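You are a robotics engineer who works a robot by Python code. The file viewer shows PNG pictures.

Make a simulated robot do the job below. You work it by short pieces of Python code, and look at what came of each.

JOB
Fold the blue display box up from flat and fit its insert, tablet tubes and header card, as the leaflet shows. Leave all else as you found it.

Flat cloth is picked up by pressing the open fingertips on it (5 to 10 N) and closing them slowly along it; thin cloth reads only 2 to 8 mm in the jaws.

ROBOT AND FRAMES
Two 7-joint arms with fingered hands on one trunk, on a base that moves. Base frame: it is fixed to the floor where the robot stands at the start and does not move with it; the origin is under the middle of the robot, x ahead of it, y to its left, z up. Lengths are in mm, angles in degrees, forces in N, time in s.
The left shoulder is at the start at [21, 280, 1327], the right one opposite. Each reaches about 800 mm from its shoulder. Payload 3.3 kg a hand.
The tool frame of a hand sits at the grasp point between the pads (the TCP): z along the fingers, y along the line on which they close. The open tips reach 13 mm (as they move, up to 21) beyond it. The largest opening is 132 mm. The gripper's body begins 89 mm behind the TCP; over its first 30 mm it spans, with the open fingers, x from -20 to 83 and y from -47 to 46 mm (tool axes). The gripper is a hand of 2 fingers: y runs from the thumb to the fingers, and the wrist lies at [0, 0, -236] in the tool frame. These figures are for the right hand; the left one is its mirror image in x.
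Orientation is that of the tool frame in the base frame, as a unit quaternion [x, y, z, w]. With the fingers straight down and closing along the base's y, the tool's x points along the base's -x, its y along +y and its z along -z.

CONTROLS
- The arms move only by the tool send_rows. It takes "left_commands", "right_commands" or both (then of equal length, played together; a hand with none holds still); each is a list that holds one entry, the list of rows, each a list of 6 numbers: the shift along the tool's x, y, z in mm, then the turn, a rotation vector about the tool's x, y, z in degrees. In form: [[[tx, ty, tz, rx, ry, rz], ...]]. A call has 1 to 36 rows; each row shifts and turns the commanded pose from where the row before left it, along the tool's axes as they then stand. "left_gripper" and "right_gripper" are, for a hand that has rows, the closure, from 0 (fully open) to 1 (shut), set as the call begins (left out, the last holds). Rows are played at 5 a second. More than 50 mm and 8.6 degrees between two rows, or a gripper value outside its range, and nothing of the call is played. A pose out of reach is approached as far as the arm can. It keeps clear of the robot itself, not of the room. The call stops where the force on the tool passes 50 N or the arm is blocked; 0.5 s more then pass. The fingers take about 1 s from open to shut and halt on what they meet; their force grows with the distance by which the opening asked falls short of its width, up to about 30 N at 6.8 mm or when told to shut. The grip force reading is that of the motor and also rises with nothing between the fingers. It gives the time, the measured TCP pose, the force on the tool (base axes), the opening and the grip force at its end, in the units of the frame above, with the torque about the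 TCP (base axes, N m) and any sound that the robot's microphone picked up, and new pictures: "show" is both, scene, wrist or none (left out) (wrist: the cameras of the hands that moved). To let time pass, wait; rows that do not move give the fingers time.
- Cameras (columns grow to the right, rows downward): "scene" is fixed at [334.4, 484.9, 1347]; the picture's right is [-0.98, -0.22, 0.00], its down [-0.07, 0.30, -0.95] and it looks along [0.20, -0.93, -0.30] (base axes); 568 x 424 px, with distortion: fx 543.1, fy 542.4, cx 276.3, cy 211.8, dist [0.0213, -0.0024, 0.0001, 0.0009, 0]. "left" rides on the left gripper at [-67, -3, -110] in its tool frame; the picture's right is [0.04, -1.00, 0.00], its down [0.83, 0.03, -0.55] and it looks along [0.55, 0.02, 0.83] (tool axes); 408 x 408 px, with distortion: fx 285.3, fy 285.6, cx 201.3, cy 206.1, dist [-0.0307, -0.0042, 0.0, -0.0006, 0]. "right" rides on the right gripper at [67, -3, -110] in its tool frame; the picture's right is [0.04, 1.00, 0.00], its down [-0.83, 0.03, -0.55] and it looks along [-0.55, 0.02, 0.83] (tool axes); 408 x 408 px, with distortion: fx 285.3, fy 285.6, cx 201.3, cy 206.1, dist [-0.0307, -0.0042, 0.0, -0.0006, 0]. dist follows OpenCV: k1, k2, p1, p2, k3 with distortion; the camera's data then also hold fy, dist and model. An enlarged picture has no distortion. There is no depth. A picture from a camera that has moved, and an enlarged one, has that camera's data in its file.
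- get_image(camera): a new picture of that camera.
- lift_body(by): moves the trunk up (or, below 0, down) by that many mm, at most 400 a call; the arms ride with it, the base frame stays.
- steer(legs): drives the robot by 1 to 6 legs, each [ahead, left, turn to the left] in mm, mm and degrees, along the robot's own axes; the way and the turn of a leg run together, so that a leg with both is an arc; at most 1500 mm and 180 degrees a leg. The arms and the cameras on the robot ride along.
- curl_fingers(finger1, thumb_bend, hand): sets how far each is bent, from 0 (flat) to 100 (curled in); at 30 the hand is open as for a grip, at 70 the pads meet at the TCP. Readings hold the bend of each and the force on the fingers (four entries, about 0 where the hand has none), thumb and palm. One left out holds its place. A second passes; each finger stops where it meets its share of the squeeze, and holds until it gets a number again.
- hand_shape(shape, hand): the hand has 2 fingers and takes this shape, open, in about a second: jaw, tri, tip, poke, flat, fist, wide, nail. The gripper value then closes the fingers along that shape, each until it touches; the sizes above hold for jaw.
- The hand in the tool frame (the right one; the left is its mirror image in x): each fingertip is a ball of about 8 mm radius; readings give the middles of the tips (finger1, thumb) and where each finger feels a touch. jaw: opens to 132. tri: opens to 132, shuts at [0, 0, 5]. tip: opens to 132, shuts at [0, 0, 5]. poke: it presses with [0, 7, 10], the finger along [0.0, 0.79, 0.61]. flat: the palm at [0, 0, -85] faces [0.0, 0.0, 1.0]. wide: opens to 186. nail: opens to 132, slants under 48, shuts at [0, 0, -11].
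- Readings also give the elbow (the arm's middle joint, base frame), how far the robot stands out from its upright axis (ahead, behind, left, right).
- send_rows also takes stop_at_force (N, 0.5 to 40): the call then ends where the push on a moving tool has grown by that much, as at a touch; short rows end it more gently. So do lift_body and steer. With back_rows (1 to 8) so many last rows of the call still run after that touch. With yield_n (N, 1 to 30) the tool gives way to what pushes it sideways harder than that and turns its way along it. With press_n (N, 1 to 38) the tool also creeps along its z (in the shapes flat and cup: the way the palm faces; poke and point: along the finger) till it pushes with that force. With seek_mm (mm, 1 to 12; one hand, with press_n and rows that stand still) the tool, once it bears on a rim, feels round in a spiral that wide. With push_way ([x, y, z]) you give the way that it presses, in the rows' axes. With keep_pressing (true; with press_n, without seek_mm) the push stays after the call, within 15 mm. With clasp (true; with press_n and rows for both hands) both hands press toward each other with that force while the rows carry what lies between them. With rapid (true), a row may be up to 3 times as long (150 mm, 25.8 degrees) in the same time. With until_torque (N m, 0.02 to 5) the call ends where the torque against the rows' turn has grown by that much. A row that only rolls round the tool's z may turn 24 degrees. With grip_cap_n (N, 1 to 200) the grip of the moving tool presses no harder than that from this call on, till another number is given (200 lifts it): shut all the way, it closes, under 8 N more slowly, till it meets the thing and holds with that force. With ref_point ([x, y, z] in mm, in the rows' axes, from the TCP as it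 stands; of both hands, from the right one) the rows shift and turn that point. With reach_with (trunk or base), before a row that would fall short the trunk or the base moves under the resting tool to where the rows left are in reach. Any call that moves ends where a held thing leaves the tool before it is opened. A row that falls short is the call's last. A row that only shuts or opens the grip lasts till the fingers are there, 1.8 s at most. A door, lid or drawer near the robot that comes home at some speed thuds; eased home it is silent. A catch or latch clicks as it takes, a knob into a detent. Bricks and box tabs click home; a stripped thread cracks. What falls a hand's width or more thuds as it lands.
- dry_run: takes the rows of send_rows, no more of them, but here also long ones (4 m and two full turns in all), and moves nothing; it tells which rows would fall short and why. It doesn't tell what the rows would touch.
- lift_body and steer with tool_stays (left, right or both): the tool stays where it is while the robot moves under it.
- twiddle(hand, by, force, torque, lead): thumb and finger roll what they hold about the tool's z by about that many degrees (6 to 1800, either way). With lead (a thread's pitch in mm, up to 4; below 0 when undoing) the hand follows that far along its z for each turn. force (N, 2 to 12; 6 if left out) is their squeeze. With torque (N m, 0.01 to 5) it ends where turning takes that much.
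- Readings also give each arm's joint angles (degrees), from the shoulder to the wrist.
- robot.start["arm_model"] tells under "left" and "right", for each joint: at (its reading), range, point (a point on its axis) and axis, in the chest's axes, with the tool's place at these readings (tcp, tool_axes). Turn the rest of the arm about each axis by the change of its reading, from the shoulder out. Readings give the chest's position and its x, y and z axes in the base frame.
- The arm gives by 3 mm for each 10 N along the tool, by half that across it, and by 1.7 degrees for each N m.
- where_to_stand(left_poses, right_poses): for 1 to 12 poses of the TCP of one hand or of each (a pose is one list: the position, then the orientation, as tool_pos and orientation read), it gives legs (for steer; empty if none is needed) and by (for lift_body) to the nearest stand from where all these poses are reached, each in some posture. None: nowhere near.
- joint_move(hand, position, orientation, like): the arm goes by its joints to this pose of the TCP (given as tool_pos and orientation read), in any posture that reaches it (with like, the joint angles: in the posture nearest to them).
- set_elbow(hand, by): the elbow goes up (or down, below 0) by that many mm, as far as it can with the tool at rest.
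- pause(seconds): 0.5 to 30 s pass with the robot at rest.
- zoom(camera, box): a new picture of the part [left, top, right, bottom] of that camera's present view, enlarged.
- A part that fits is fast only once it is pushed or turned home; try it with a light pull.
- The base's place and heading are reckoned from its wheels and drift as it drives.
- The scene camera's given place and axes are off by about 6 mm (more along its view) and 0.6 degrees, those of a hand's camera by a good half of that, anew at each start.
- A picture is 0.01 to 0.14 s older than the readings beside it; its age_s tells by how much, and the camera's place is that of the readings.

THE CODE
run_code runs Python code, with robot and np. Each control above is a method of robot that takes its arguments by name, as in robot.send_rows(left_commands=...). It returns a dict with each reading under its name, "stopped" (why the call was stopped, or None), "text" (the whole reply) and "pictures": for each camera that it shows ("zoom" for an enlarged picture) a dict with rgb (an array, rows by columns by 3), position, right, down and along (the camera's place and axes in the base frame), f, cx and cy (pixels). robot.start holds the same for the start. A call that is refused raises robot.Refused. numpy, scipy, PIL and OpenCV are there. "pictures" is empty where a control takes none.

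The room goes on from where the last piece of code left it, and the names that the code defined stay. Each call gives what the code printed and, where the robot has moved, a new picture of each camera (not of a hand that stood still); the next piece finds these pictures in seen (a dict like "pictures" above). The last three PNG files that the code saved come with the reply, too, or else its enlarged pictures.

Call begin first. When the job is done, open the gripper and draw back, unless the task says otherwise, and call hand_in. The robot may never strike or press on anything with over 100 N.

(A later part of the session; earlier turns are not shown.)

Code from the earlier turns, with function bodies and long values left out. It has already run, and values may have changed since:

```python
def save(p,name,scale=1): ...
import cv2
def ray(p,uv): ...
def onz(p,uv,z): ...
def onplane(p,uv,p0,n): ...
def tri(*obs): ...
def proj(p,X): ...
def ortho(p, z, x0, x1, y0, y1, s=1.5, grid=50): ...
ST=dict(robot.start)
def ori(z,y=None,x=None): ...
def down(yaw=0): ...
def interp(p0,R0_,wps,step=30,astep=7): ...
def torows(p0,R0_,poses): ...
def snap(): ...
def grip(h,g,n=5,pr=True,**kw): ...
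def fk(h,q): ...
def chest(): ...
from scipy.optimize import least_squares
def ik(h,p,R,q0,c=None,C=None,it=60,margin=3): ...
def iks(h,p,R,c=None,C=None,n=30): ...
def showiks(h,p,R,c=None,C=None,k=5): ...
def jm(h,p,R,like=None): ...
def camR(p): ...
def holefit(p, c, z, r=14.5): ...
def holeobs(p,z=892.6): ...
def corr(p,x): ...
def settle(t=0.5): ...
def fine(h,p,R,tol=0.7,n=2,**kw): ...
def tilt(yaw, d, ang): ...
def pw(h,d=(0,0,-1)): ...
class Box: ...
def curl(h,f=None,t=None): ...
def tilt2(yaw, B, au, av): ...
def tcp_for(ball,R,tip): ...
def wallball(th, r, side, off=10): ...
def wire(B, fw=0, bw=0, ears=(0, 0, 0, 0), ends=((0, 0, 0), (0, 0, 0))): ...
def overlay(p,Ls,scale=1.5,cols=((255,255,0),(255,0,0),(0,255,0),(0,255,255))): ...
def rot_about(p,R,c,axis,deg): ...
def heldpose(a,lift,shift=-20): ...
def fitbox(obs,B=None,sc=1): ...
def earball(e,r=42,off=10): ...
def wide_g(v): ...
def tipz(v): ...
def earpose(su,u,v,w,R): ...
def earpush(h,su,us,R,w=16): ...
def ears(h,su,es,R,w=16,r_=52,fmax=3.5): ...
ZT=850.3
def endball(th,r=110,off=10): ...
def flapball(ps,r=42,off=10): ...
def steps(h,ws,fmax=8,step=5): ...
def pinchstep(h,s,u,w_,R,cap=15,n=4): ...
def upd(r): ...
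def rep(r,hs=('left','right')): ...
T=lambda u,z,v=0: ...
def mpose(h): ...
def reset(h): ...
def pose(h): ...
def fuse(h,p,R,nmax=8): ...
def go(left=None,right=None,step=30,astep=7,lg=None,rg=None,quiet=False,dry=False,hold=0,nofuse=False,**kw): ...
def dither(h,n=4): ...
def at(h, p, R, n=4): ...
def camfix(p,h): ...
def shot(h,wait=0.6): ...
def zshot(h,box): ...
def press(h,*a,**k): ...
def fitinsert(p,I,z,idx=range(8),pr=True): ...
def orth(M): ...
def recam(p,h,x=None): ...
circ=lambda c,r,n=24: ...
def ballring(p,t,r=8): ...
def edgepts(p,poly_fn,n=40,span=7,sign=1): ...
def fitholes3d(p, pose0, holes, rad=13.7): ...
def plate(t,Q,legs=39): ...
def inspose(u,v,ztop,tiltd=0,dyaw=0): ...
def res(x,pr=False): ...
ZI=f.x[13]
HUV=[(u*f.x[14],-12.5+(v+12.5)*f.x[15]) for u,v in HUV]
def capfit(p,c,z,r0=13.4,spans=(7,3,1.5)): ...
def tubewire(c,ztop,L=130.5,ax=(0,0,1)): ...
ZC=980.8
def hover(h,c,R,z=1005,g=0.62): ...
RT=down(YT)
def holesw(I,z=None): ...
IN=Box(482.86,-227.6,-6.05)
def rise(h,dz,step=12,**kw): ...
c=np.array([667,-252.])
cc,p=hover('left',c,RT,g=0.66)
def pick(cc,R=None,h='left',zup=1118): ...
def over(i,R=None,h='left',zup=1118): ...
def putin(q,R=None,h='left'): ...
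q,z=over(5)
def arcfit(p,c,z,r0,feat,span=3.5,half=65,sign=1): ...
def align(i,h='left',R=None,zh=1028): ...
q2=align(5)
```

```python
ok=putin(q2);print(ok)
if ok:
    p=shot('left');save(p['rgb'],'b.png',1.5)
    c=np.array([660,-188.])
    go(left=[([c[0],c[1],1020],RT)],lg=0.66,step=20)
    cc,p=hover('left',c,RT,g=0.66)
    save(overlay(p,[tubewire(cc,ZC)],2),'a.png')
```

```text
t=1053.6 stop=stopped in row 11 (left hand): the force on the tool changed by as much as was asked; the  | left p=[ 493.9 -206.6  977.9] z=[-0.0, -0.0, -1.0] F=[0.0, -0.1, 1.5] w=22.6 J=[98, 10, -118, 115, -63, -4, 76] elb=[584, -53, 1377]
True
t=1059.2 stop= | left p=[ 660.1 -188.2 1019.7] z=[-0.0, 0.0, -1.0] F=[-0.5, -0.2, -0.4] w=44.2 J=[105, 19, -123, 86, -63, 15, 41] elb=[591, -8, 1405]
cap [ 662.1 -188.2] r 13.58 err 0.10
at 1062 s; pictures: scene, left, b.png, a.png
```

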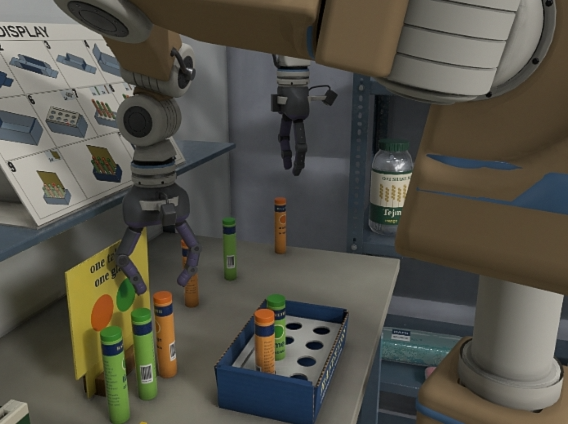

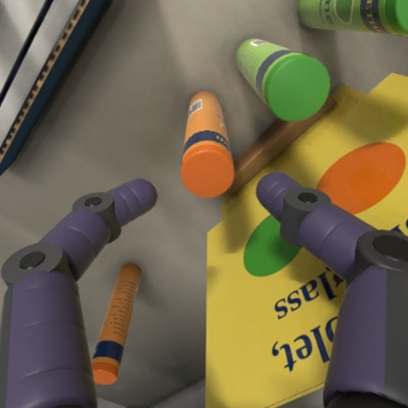

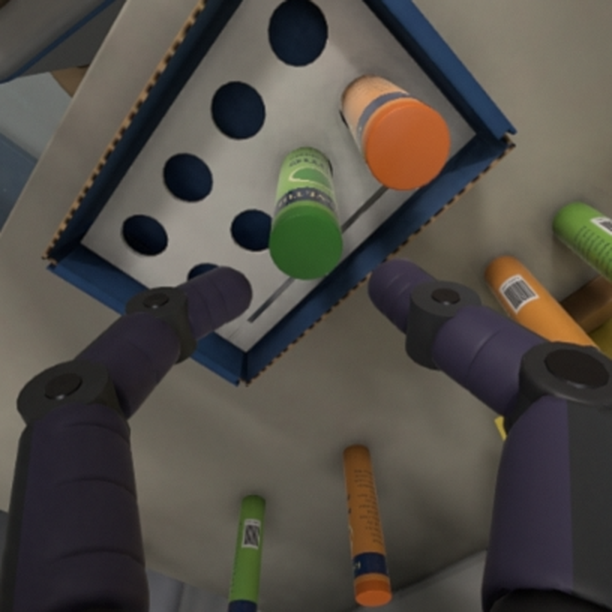

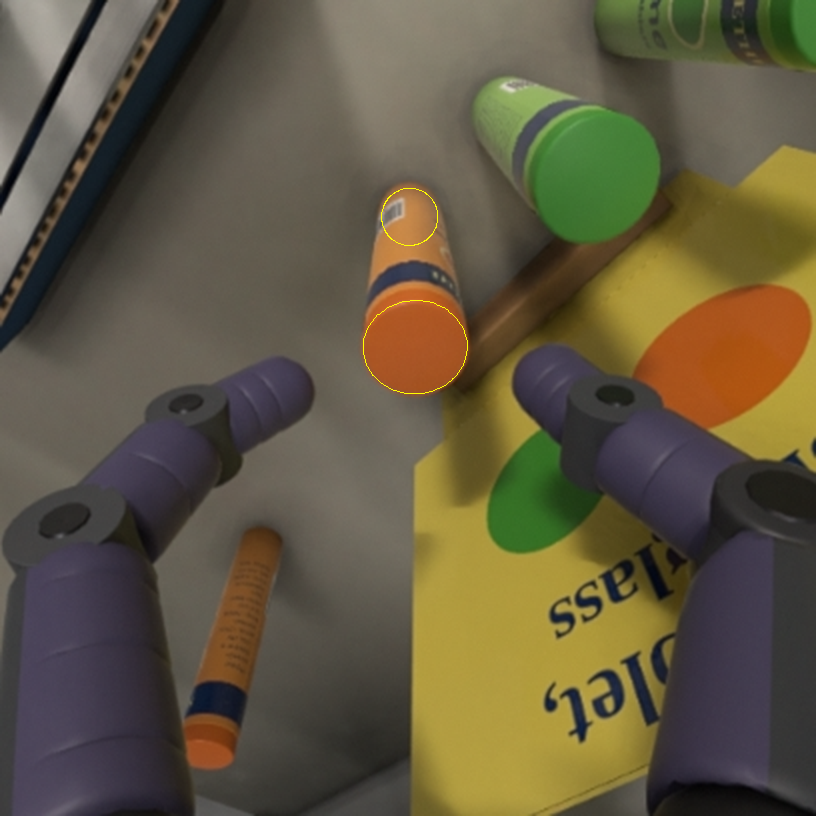

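```python
CARDP=[p]
def over(i,R=None,h='left',zup=1118):
    R=RT if R is None else R
    q=IN(*HUV[i])
    go(**{h:[([q[0],q[1],zup],R)]},step=20,quiet=True)
    r=go(**{h:[([q[0],q[1],1032],R)]},step=12,quiet=True,stop_at_force=3)
    assert not r['stopped']
    at(h,[q[0],q[1],1030],R,4)
    q2=align(i,h,R)
    return q,q2
pick(cc)
CARDP.append(shot('left'))
q,q2=over(6)
if np.linalg.norm(q2-q[:2])<2.5:
    ok=putin(q2);print(ok)
p=shot('left');save(p['rgb'],'b.png',1.5)
```

```text
left 0.87 t 1067.5 [[-0.5, 18.9, 4.2], [0.1, -19.4, 3.1]] [63.0, 63.0] 22.8 10.1 [8.5, 0.0, 0.0, 0.0, 8.3, 0.0] None
t=1070.0 stop= | left p=[ 662.1 -188.2 1118.1] z=[0.0, 0.0, -1.0] F=[-0.3, 0.4, -0.8] w=22.8 J=[117, 19, -119, 87, -72, 26, 40] elb=[572, 4, 1461]
tcp [ 490.9 -251.4 1029.9] foot [ 490.1 -250.6] e 0.09 hole [ 491.7 -251.5] e 0.06 model [ 491.2 -251.5] corr [ 1.7 -0.9]
t=1084.0 stop=stopped in row 11 (left hand): the force on the tool changed by as much as was asked; the  | left p=[ 491.6 -251.9  975.2] z=[-0.0, 0.0, -1.0] F=[-0.3, 0.4, -0.3] w=22.7 J=[98, 2, -116, 105, -63, 1, 75] elb=[568, -91, 1378]
True
at 1087 s; pictures: scene, left, a.png, b.png
```

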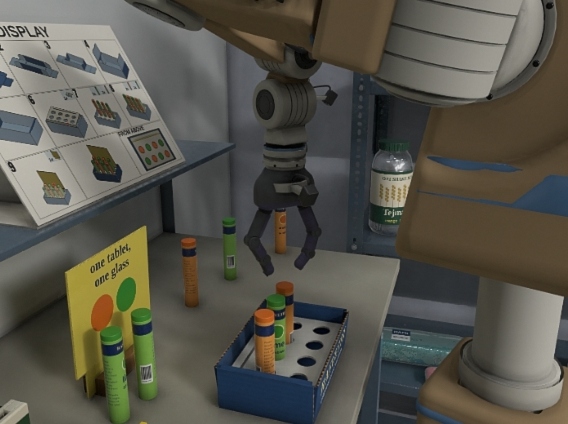

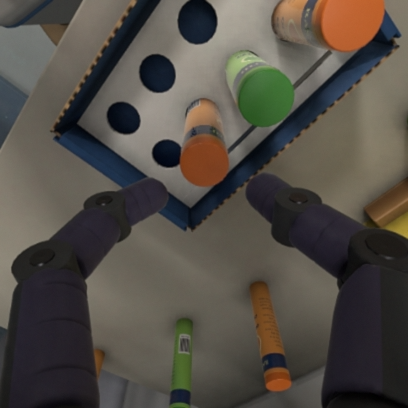

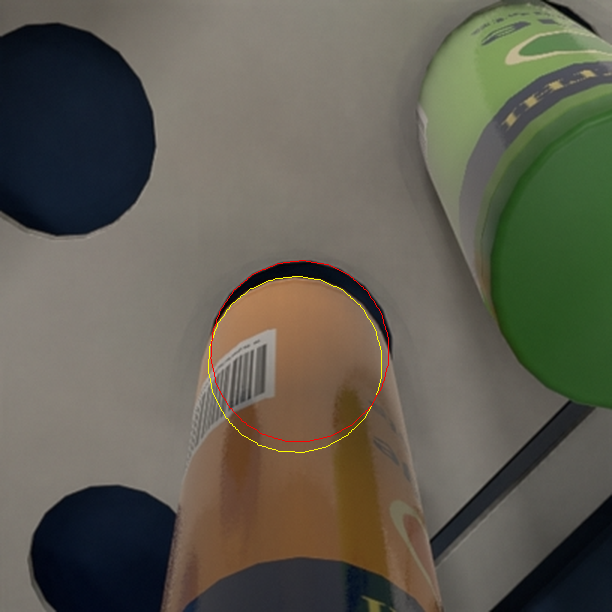

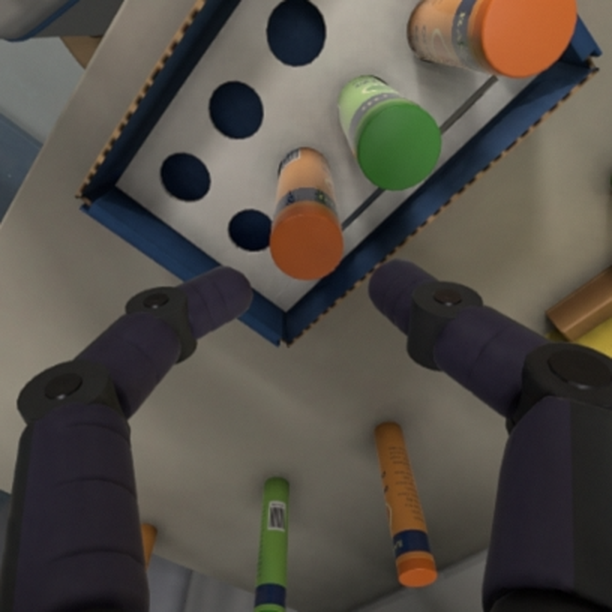

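```python
c=np.array([667,-132.])
go(left=[([c[0],c[1],1022],RT)],lg=0.66,step=20)
cc,p=hover('left',c,RT,g=0.66);CARDP.append(p)
save(overlay(p,[tubewire(cc,ZC)],2),'a.png')
```

```text
t=1090.7 stop= | left p=[ 667.5 -132.4 1022.1] z=[0.0, 0.0, -1.0] F=[-0.4, 0.6, 0.8] w=45.1 J=[107, 29, -124, 94, -64, 13, 38] elb=[594, 40, 1410]
cap [ 669.5 -133.1] r 13.71 err 0.06
at 1094 s; pictures: scene, left, a.png
```

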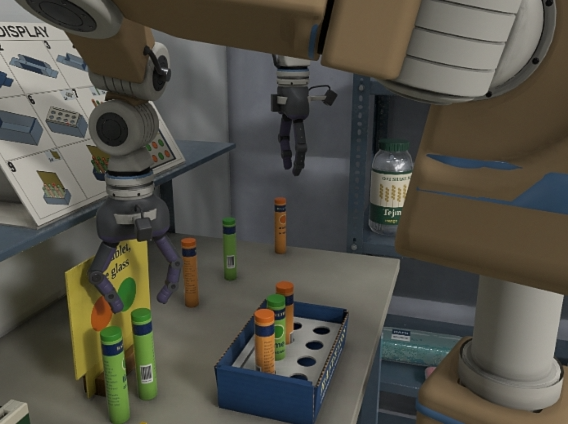

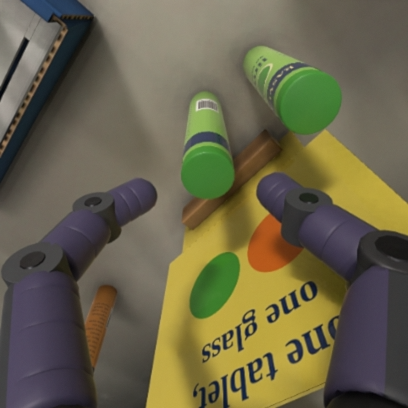

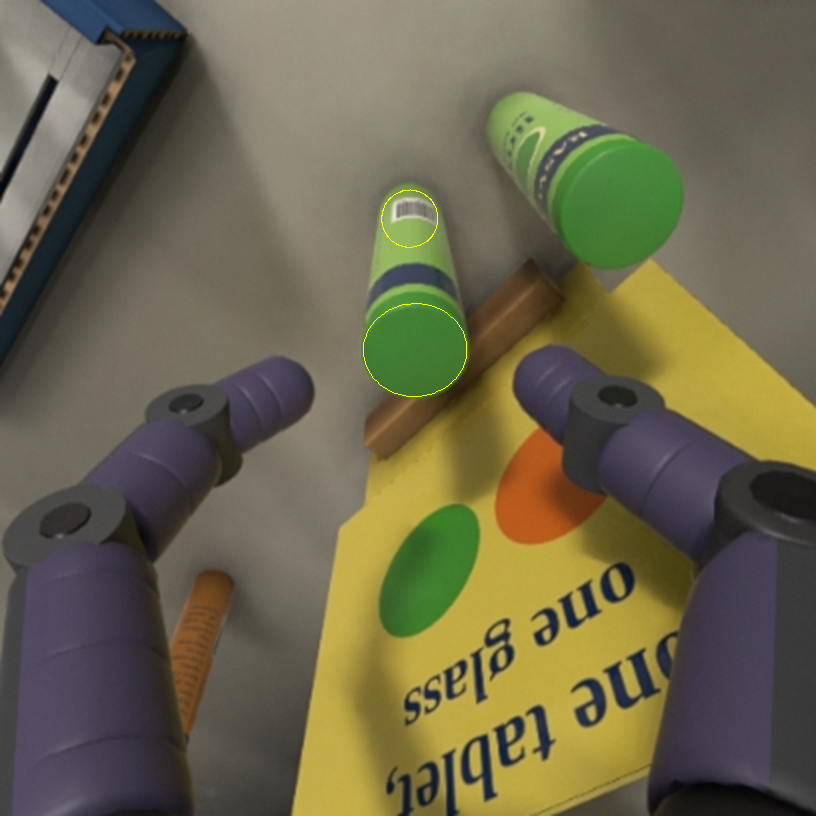

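```python
pick(cc)
CARDP.append(shot('left'));save(CARDP[-1]['rgb'],'c.png',2)
q,q2=over(7)
if np.linalg.norm(q2-q[:2])<2.5:
    ok=putin(q2);print(ok)
p=shot('left');save(p['rgb'],'b.png',1.5)
```

```text
left 0.87 t 1099.2 [[0.3, 18.2, 4.3], [0.6, -18.9, 4.1]] [63.0, 63.0] 23.5 10.1 [8.4, 0.0, 0.0, 0.0, 8.5, 0.0] None
t=1101.9 stop= | left p=[ 669.4 -133.2 1118.2] z=[0.0, -0.0, -1.0] F=[1.3, 0.1, -1.1] w=23.5 J=[120, 29, -121, 95, -72, 24, 37] elb=[576, 53, 1466]
tcp [ 486.4 -296.9 1029.9] foot [ 484.6 -296.8] e 0.08 hole [ 486.3 -298.5] e 0.06 model [ 486.4 -296.9] corr [ 1.6 -1.7]
t=1116.7 stop=stopped in row 11 (left hand): the force on the tool changed by as much as was asked; the  | left p=[ 489.2 -297.8  976.1] z=[0.0, 0.0, -1.0] F=[0.4, 1.1, -0.9] w=24.0 J=[98, -6, -117, 94, -62, 6, 73] elb=[545, -130, 1374]
True
at 1120 s; pictures: scene, left, c.png, a.png, b.png
```

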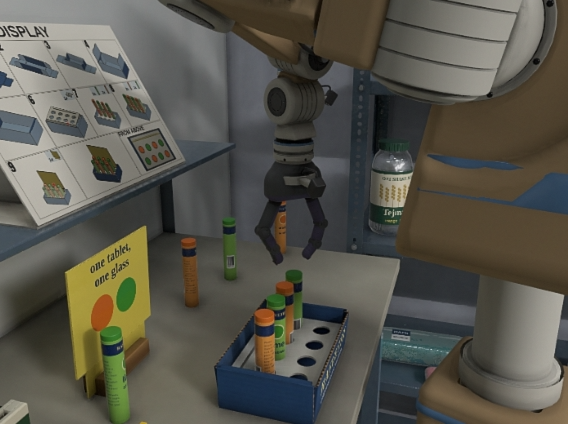

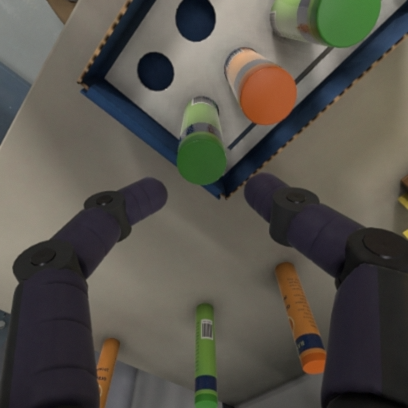

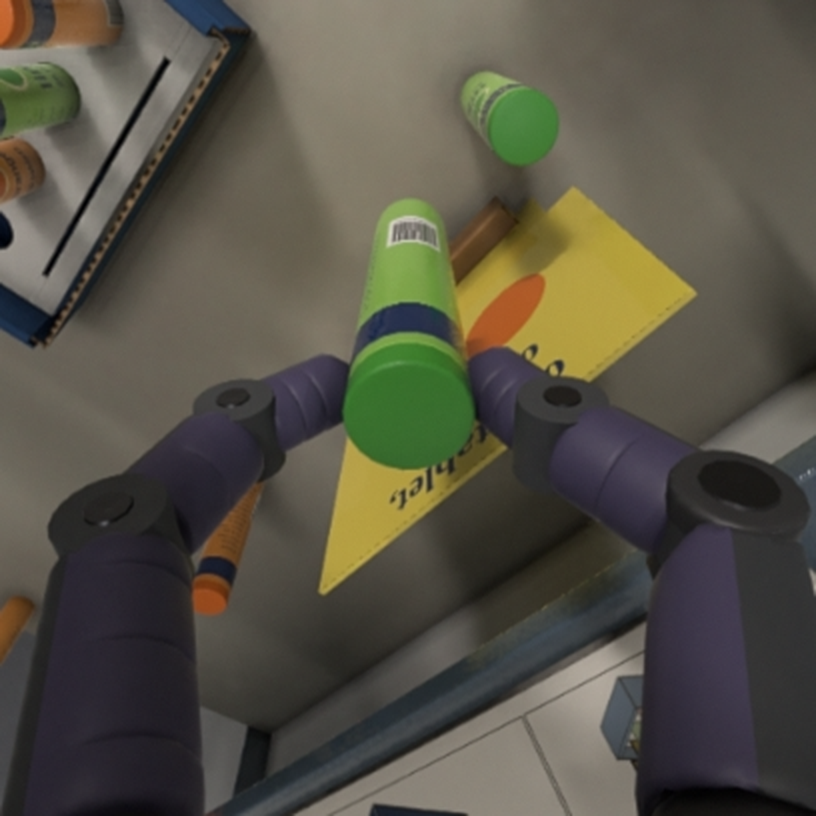

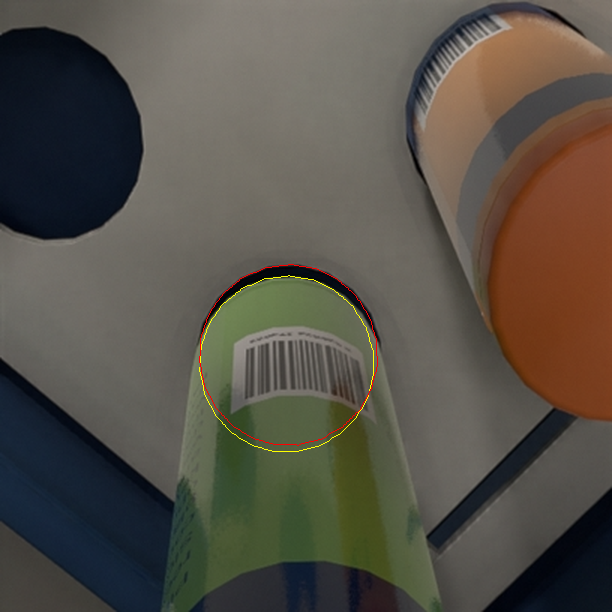

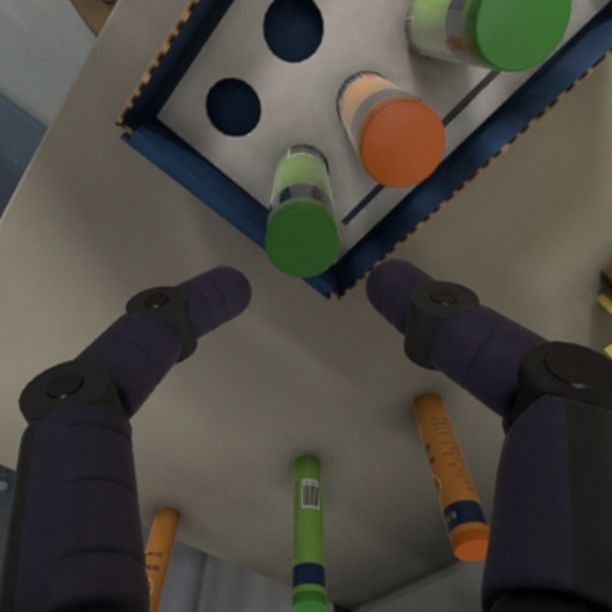

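```python
c=np.array([687,-78.])
go(left=[([c[0],c[1],1022],RT),([c[0],c[1],973],RT),([c[0],c[1],1118],RT),([454,-156,1118],RT)],dry=True,step=40)
go(left=[([600,-200,1025],RT),([c[0],c[1],1022],RT)],lg=0.68,step=20)
cc,p=hover('left',c,RT,g=0.68);CARDP.append(p)
save(overlay(p,[tubewire(cc,ZC)],2),'a.png')
```

```text
every row is in reach
t=1124.3 stop= | left p=[ 686.2  -78.1 1021.9] z=[-0.0, -0.0, -1.0] F=[0.5, -0.9, 0.0] w=41.3 J=[108, 38, -125, 95, -65, 11, 30] elb=[591, 92, 1405]
cap [685.6 -79.3] r 13.49 err 0.06
at 1128 s; pictures: scene, left, a.png
```

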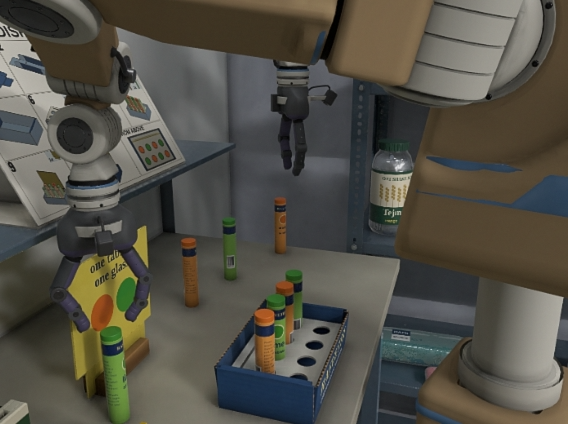

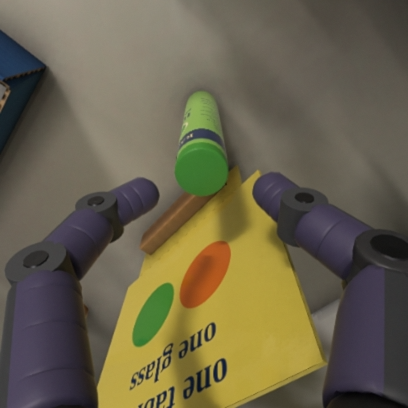

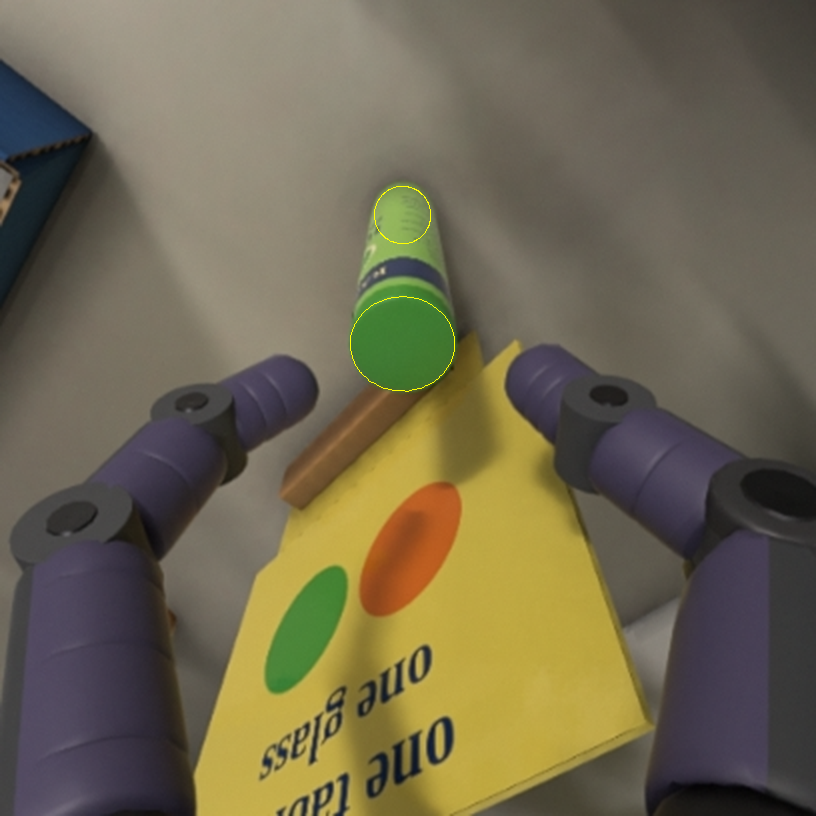

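```python
def T(*obs):
    A=np.zeros((3,3));b=np.zeros(3);rs=[]
    for p,uv in obs:
        o,d=ray(p,uv);M=np.eye(3)-np.outer(d,d);A+=M;b+=M@o;rs.append((o,M))
    X=np.linalg.solve(A,b);return X.round(1),[round(float(np.linalg.norm(M@(X-o))),1) for o,M in rs]
h2=lambda u,v:((u+.5)/2-.5,(v+.5)/2-.5)
print(len(CARDP))
print('top left',T((CARDP[4],h2(655,724)),(CARDP[3],h2(696,293))))
print('shoulder left',T((CARDP[4],h2(518,341)),(CARDP[3],h2(573,186)),(CARDP[2],h2(652,259)),(CARDP[0],h2(786,146))))
print('shoulder right',T((CARDP[4],h2(257,574)),(CARDP[2],h2(340,526)),(CARDP[0],h2(415,464))))
print('tab left bottom',T((CARDP[4],h2(475,332)),(CARDP[3],h2(534,200)),(CARDP[0],h2(683,169))))
```

```text
5
top left (array([ 740.2,  -79.9, 1059.9]), [0.3, 0.3])
shoulder left (array([743. , -80.3, 902.6]), [1.8, 1.3, 0.4, 0.8])
shoulder right (array([ 725.4, -268.6,  899.6]), [1.8, 0.9, 1.0])
tab left bottom (array([ 744.6, -101. ,  855.5]), [2.1, 1.1, 2.0])
at 1128 s; pictures: none, as the robot has not moved
```

```python
pick(cc)
CARDP.append(shot('left'));save(CARDP[-1]['rgb'],'c.png',2)
q,q2=over(0)
if np.linalg.norm(q2-q[:2])<2.8:
    ok=putin(q2);print(ok)
p=shot('left');save(p['rgb'],'b.png',1.5)
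```

```text
left 0.87 t 1133.2 [[0.3, 18.6, 6.4], [0.1, -18.9, 4.4]] [63.0, 63.0] 23.8 10.0 [8.8, 0.0, 0.0, 0.0, 8.6, 0.0] None
t=1135.7 stop= | left p=[ 685.6  -79.3 1118. ] z=[0.0, -0.0, -1.0] F=[-0.1, 0.5, -0.1] w=23.8 J=[120, 38, -121, 96, -76, 21, 29] elb=[576, 100, 1456]
tcp [ 454.4 -155.5 1029.9] foot [ 454.1 -154.7] e 0.13 hole [ 453.9 -155.3] e 0.08 model [ 454.5 -155.7] corr [-0.3 -0.6]
t=1151.1 stop=stopped in row 11 (left hand): the force on the tool changed by as much as was asked; the  | left p=[ 454.2 -155.4  975.4] z=[-0.0, -0.0, -1.0] F=[-0.3, -0.6, -0.6] w=23.6 J=[98, 12, -120, 131, -63, -12, 88] elb=[587, -40, 1374]
True
at 1154 s; pictures: scene, left, c.png, a.png, b.png
```

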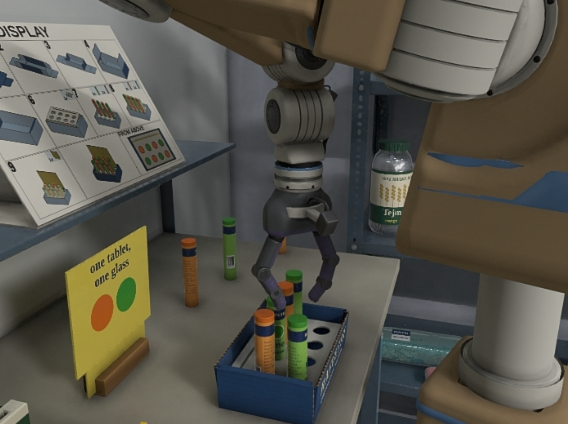

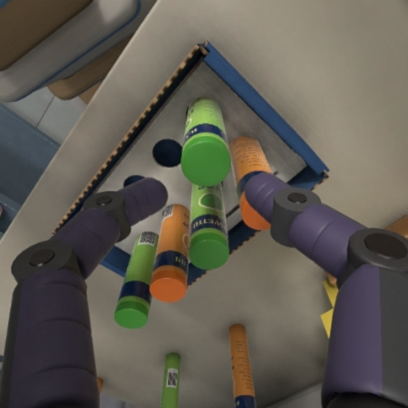

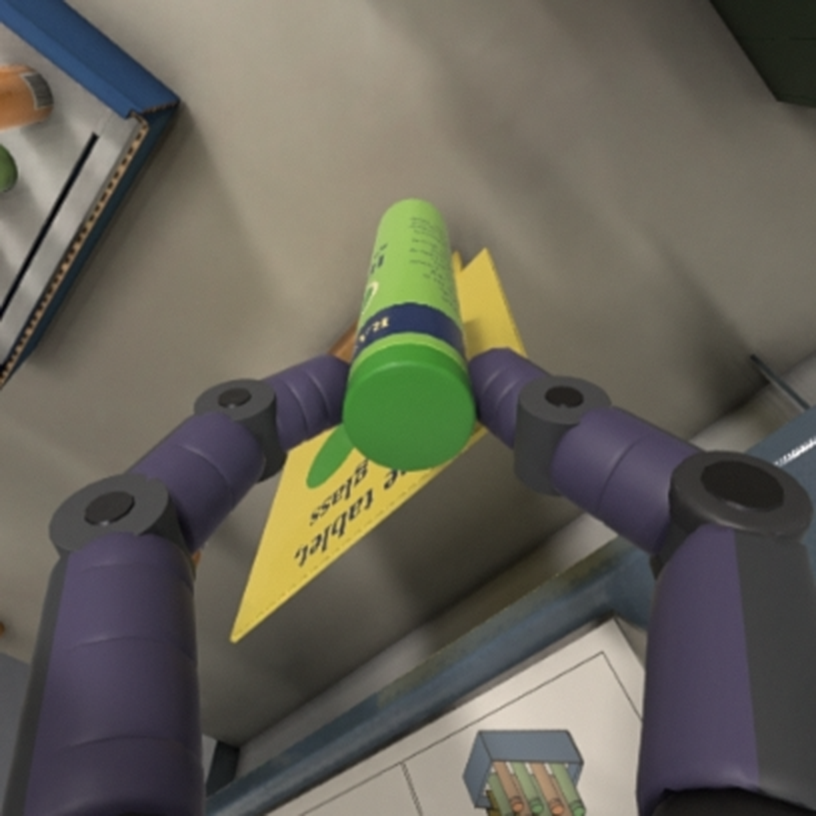

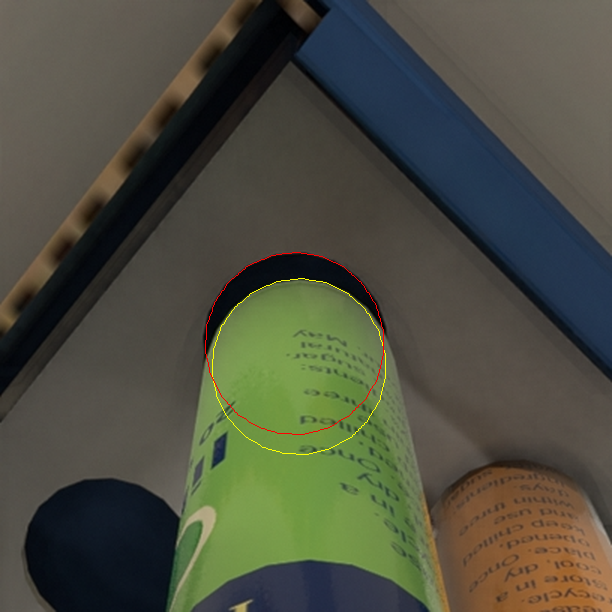

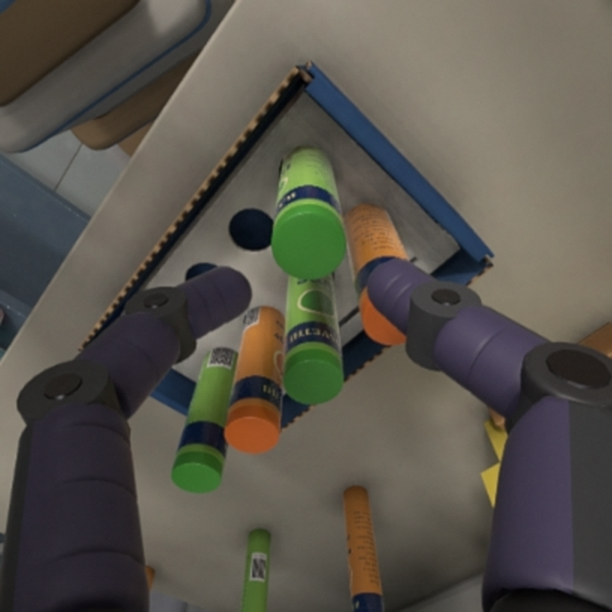

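```python
go(left=[([454,-150,1100],RT),([500,-10,1130],down(100))],dry=True,step=40)
go(left=[([454,-150,1100],RT),([500,-10,1130],down(100))],step=25)
def TR(yaw,ang): return tilt(yaw,[np.cos(np.radians(yaw)),np.sin(np.radians(yaw))],ang)
for nm,c,yaw in (('O3',(702,-407),8),('G4',(664,-540),-5),('O4',(592,-707),-20),('h1',(449.6,-202),39),('h2',(445,-247),39),('h3',(440,-293),39)):
    for ang in (15,25,35):
        print(nm,ang,end=' ')
        for z in (975,1120):
            q_,e=ik('right',[c[0],c[1],z],TR(yaw,ang),ST['right_joint angles'])
            print(None if q_ is None else (q_.round().tolist(),e.round().tolist()),end=' ')
        print()
p=shot('right');save(overlay(p,[[ballring(p,t) for t in ST['right_fingertips']],tubewire((702,-407),ZC)+tubewire((664,-540),ZC)+tubewire((592,-707),ZC)],2),'a.png')
```

```text
left hand would fall short: row 3, 4, 5, 6, 7 (row 3: joint 4 at its end (1 is at the shoulder); short by 6.0 mm and 1.0 degrees; the last pose is in reach with the trunk moved by -150.0 mm; with reach_with the robot looks for a place from which the rows are in reach)
  >> left hand out of reach, approached as far as the arm can: row 6 (row 6: joint 4 at its end (1 is at the shoulder); short by 15.0 mm and 3.0 degrees)
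   (reset left [ -36.2 -116.7  -24.4] [ 0.6 -0.  23.6] )
t=1156.1 stop= | left p=[ 463.8 -126.7 1105.6] z=[-0.0, 0.01, -1.0] F=[-1.2, -0.3, -0.5] w=35.0 J=[129, 21, -117, 144, -55, 13, 87] elb=[547, 24, 1515]
O3 15 None None 
O3 25 None None 
O3 35 ([79.0, -9.0, -107.0, 45.0, -39.0, -11.0, 20.0], [356.0, -513.0, 1290.0]) ([97.0, -5.0, -99.0, 58.0, -55.0, -7.0, 30.0], [357.0, -534.0, 1383.0]) 
G4 15 None ([102.0, -16.0, -141.0, 23.0, -56.0, 47.0, 36.0], [365.0, -488.0, 1389.0]) 
G4 25 ([83.0, 1.0, -107.0, 44.0, -50.0, -3.0, 26.0], [346.0, -563.0, 1309.0]) ([100.0, 4.0, -101.0, 53.0, -66.0, 2.0, 31.0], [340.0, -576.0, 1398.0]) 
G4 35 ([80.0, 12.0, -104.0, 64.0, -40.0, -20.0, 26.0], [319.0, -610.0, 1294.0]) ([97.0, 15.0, -97.0, 74.0, -59.0, -14.0, 37.0], [316.0, -624.0, 1383.0]) 
O4 15 ([84.0, 6.0, -119.0, 19.0, -57.0, 21.0, 20.0], [336.0, -584.0, 1305.0]) ([102.0, 10.0, -114.0, 29.0, -74.0, 21.0, 18.0], [327.0, -602.0, 1399.0]) 
O4 25 ([83.0, 25.0, -103.0, 57.0, -50.0, -8.0, 26.0], [279.0, -665.0, 1312.0]) ([100.0, 28.0, -100.0, 64.0, -68.0, -3.0, 32.0], [271.0, -673.0, 1396.0]) 
O4 35 ([79.0, 34.0, -101.0, 72.0, -39.0, -22.0, 26.0], [243.0, -693.0, 1297.0]) ([97.0, 37.0, -96.0, 82.0, -61.0, -16.0, 37.0], [235.0, -703.0, 1379.0]) 
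h1 15 None None 
h1 25 ([78.0, -14.0, -103.0, 99.0, -63.0, -31.0, 42.0], [360.0, -484.0, 1287.0]) ([101.0, -15.0, -86.0, 108.0, -75.0, -12.0, 59.0], [363.0, -482.0, 1405.0]) 
h1 35 ([72.0, -6.0, -104.0, 107.0, -53.0, -45.0, 32.0], [344.0, -521.0, 1254.0]) ([97.0, -10.0, -88.0, 119.0, -72.0, -25.0, 63.0], [362.0, -506.0, 1389.0]) 
h2 15 ([82.0, -13.0, -102.0, 96.0, -69.0, -19.0, 42.0], [363.0, -492.0, 1309.0]) ([103.0, -12.0, -86.0, 104.0, -79.0, 0.0, 54.0], [359.0, -496.0, 1416.0]) 
h2 25 ([78.0, -5.0, -102.0, 106.0, -63.0, -33.0, 40.0], [351.0, -530.0, 1284.0]) ([100.0, -6.0, -86.0, 117.0, -75.0, -11.0, 59.0], [356.0, -527.0, 1403.0]) 
h2 35 ([70.0, 4.0, -102.0, 114.0, -52.0, -45.0, 27.0], [326.0, -569.0, 1248.0]) ([96.0, -1.0, -88.0, 126.0, -72.0, -25.0, 61.0], [351.0, -553.0, 1385.0]) 
h3 15 ([82.0, -4.0, -101.0, 103.0, -70.0, -20.0, 40.0], [354.0, -538.0, 1306.0]) ([102.0, -3.0, -86.0, 112.0, -80.0, 1.0, 52.0], [350.0, -541.0, 1414.0]) 
h3 25 ([77.0, 5.0, -101.0, 113.0, -62.0, -33.0, 35.0], [334.0, -576.0, 1282.0]) ([99.0, 4.0, -86.0, 123.0, -75.0, -11.0, 56.0], [341.0, -574.0, 1400.0]) 
h3 35 ([69.0, 15.0, -100.0, 119.0, -49.0, -44.0, 19.0], [298.0, -616.0, 1244.0]) ([95.0, 10.0, -87.0, 133.0, -71.0, -24.0, 56.0], [330.0, -602.0, 1379.0])
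at 1157 s; pictures: scene, left, a.png
```

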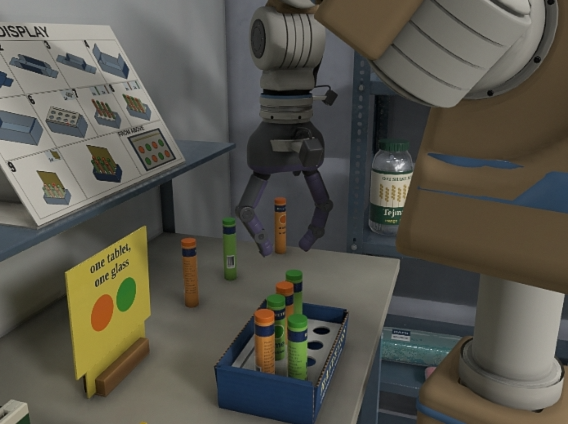

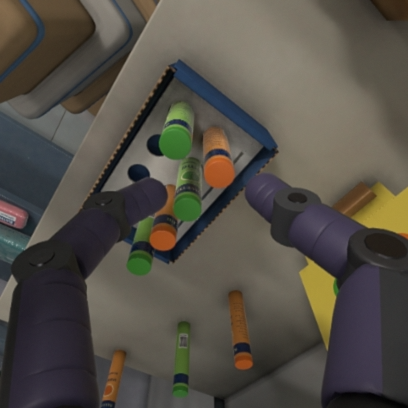

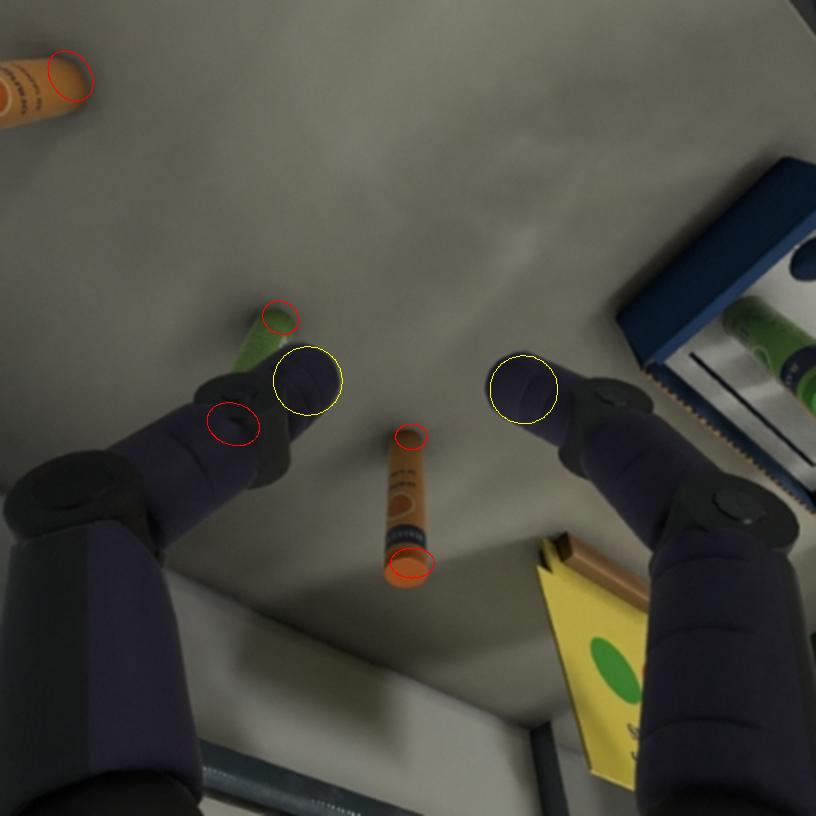

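```python
def dry(**k):
    k.setdefault('step',45)
    r=go(dry=True,**k);return r['text'].startswith('every row')
def sgo(**k):
    kk={a:k[a] for a in ('left','right') if a in k}
    assert dry(**kk),'not in reach'
    return go(**k)
reset('left')
sgo(left=[([560,-110,1100],RT),([600,-20,1110],RT)],step=25)
p=shot('left');save(p['rgb'],'b.png',2);CARDP.append(p)
R3=TR(8,33);c=np.array([708,-409.])
dry(right=[([620,-430,1060],R3),([c[0],c[1],1010],R3),([c[0],c[1],973],R3),([c[0],c[1],1005],R3),([615,-305,1005],R3),([615,-305,972],R3)])
R3=TR(8,30)
dry(right=[([620,-430,1060],R3),([c[0],c[1],1010],R3),([c[0],c[1],973],R3),([c[0],c[1],1005],R3),([615,-305,1005],R3),([615,-305,972],R3)])
```

```text
every row is in reach
t=1159.4 stop= | left p=[ 598.5  -19.9 1110. ] z=[0.0, -0.0, -1.0] F=[0.3, 0.8, -0.6] w=35.0 J=[132, 52, -129, 128, -72, 16, 44] elb=[544, 178, 1471]
every row is in reach
right hand would fall short: row 10 (row 10: the arm would meet the robot's body; short by 25.0 mm and 0.0 degrees; another posture of the arm reaches the last pose; with reach_with the robot looks for a place from which the rows are in reach)
at 1160 s; pictures: scene, left, b.png
```

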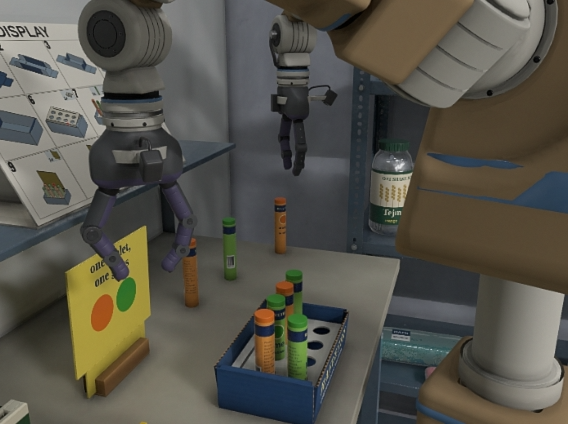

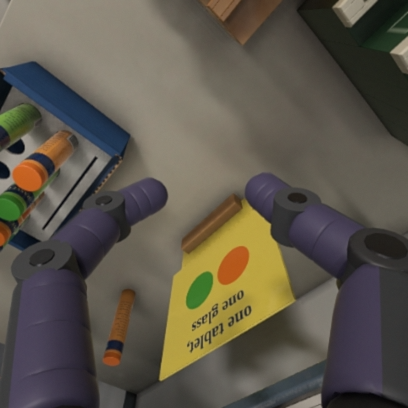

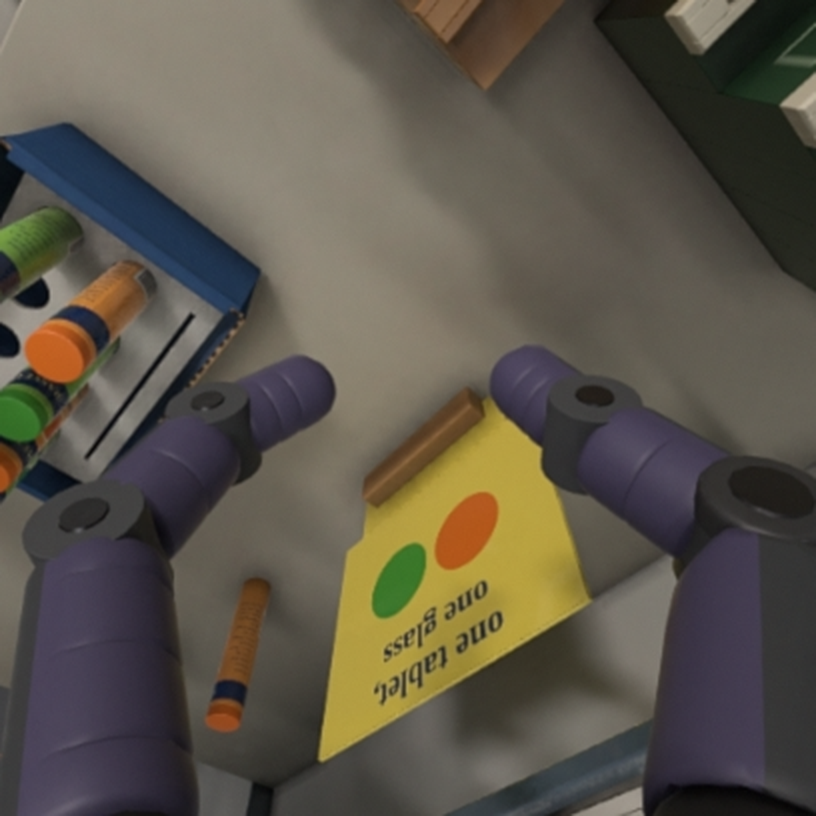

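```python
print(onz(p,h2(225,718),ZC),onz(CARDP[0],h2(211,752),ZC),onz(p,h2(256,590),ZT))
R3=TR(8,34);c=np.array([706,-409.])
sgo(right=[([620,-430,1060],R3),([c[0]-8,c[1]-1,1012],R3)],rg=0.62,step=20)
cc,p=hover('right',c,R3,z=1003)
save(overlay(p,[tubewire(cc,ZC),[ballring(p,t) for t in ST['right_fingertips']]],2),'a.png');print(ST['right_elbow'])
```

```text
[ 707.7 -403.9  980.8] [ 710.6 -408.3  980.8] [ 709.1 -412.7  850.3]
every row is in reach
t=1163.4 stop= | right p=[ 697.8 -410.3 1012.3] z=[0.55, 0.08, -0.83] F=[0.5, 0.4, 0.0] w=49.0 J=[85, -6, -104, 53, -46, -12, 25] elb=[356, -529, 1315]
cap [ 712.5 -407.7] r 13.92 err 0.11
[358.9, -517.2, 1312.3]
at 1167 s; pictures: scene, right, a.png
```

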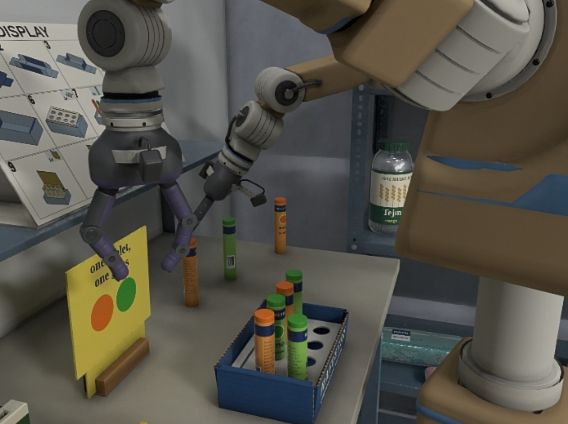

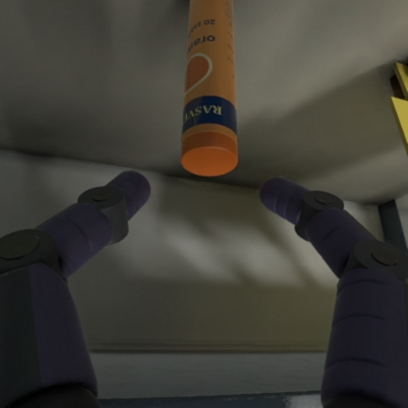

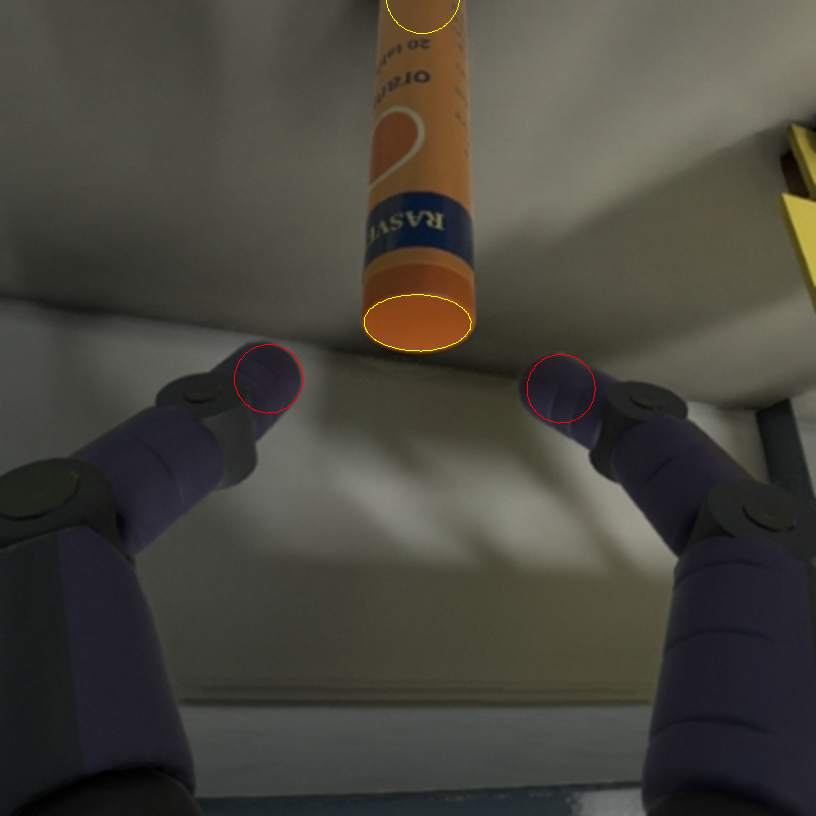

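```python
cc=np.array([709.8,-408.0])
def tp(c,R,z=968.5): return np.r_[c[0],c[1],z]-R.apply([0,0,5])
t=tp(cc,R3)
sgo(right=[(t+[0,0,25],R3),(t,R3)],rg=0.69,step=8,stop_at_force=3)
grip('right',0.74,3)
p=shot('right');save(overlay(p,[tubewire(cc,ZC),[ballring(p,t_) for t_ in ST['right_fingertips']]],2),'a.png')
pl=shot('left');uv=proj(pl,np.array([[*cc,ZC]]))[0];z=zshot('left',[uv[0]-35,uv[1]-35,uv[0]+35,uv[1]+35])
save(overlay(z,[tubewire(cc,ZC)],1.5),'b.png')
```

```text
every row is in reach
t=1168.8 stop= | right p=[ 707.3 -408.4  972.3] z=[0.55, 0.08, -0.83] F=[-0.5, 0.1, 0.0] w=40.9 J=[79, -11, -107, 40, -40, -8, 19] elb=[355, -503, 1288]
right 0.74 t 1169.9 [[-0.1, 26.2, 5.0], [-0.2, -25.6, 5.0]] [59.0, 60.0] 33.9 0.0 [0.0, 0.1, 0.0, 0.0, 0.0, 0.0] None
at 1171 s; pictures: scene, right, a.png, b.png
```

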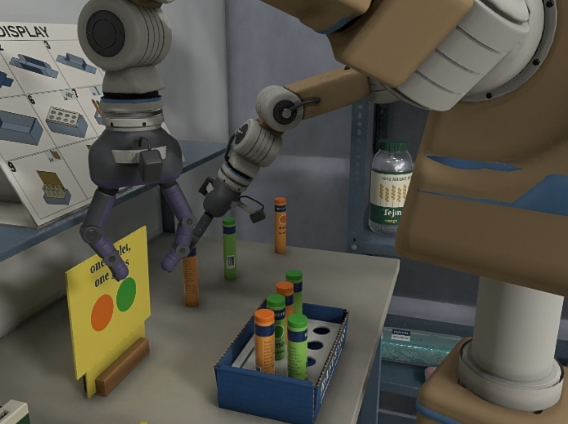

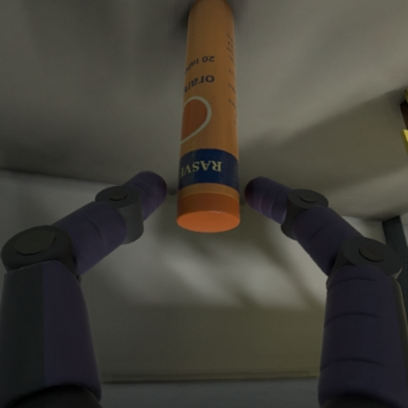

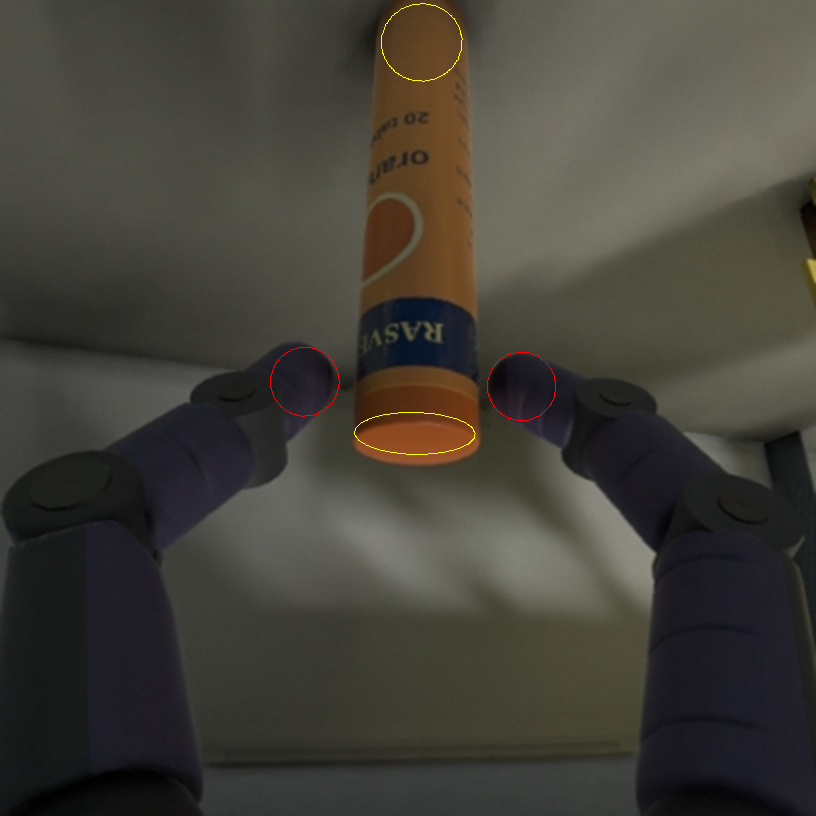

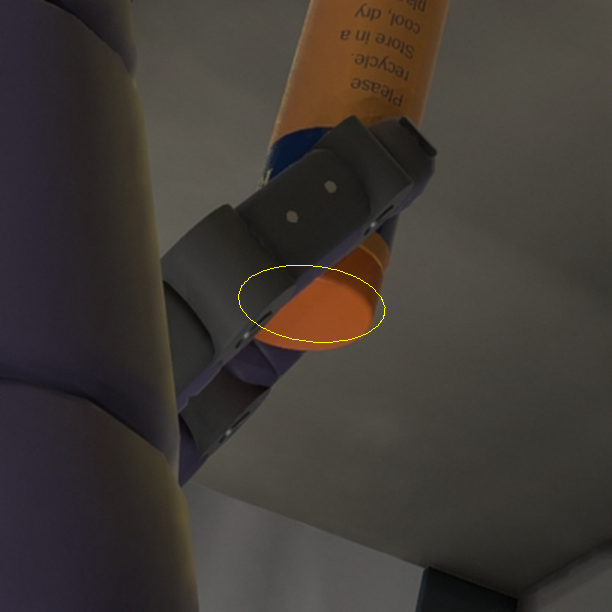

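```python
cc=np.array([708.6,-406.8]);t=tp(cc,R3,970)
go(right=[(t,R3)],quiet=True)
p0=shot('right')
grip('right',0.87,6,grip_cap_n=12)
go(right=[(t+[0,0,10],R3,2),(t+[-15,0,30],R3,3)])
p=shot('right');save(np.hstack([p0['rgb'],p['rgb']]),'a.png',1.5)
z=zshot('scene',[150,190,270,320]);save(z['rgb'],'b.png',1.5)
```

```text
right 0.87 t 1174.3 [[0.6, 18.9, 4.6], [0.0, -19.0, 4.1]] [63.0, 64.0] 22.5 11.9 [10.5, 0.0, 0.0, 0.0, 10.7, 0.0] None
t=1175.7 stop= | right p=[ 690.9 -407.3 1004.1] z=[0.55, 0.08, -0.83] F=[0.1, -0.8, -0.6] w=22.5 J=[83, -5, -103, 56, -45, -14, 24] elb=[353, -537, 1312]
at 1176 s; pictures: scene, right, a.png, b.png
```

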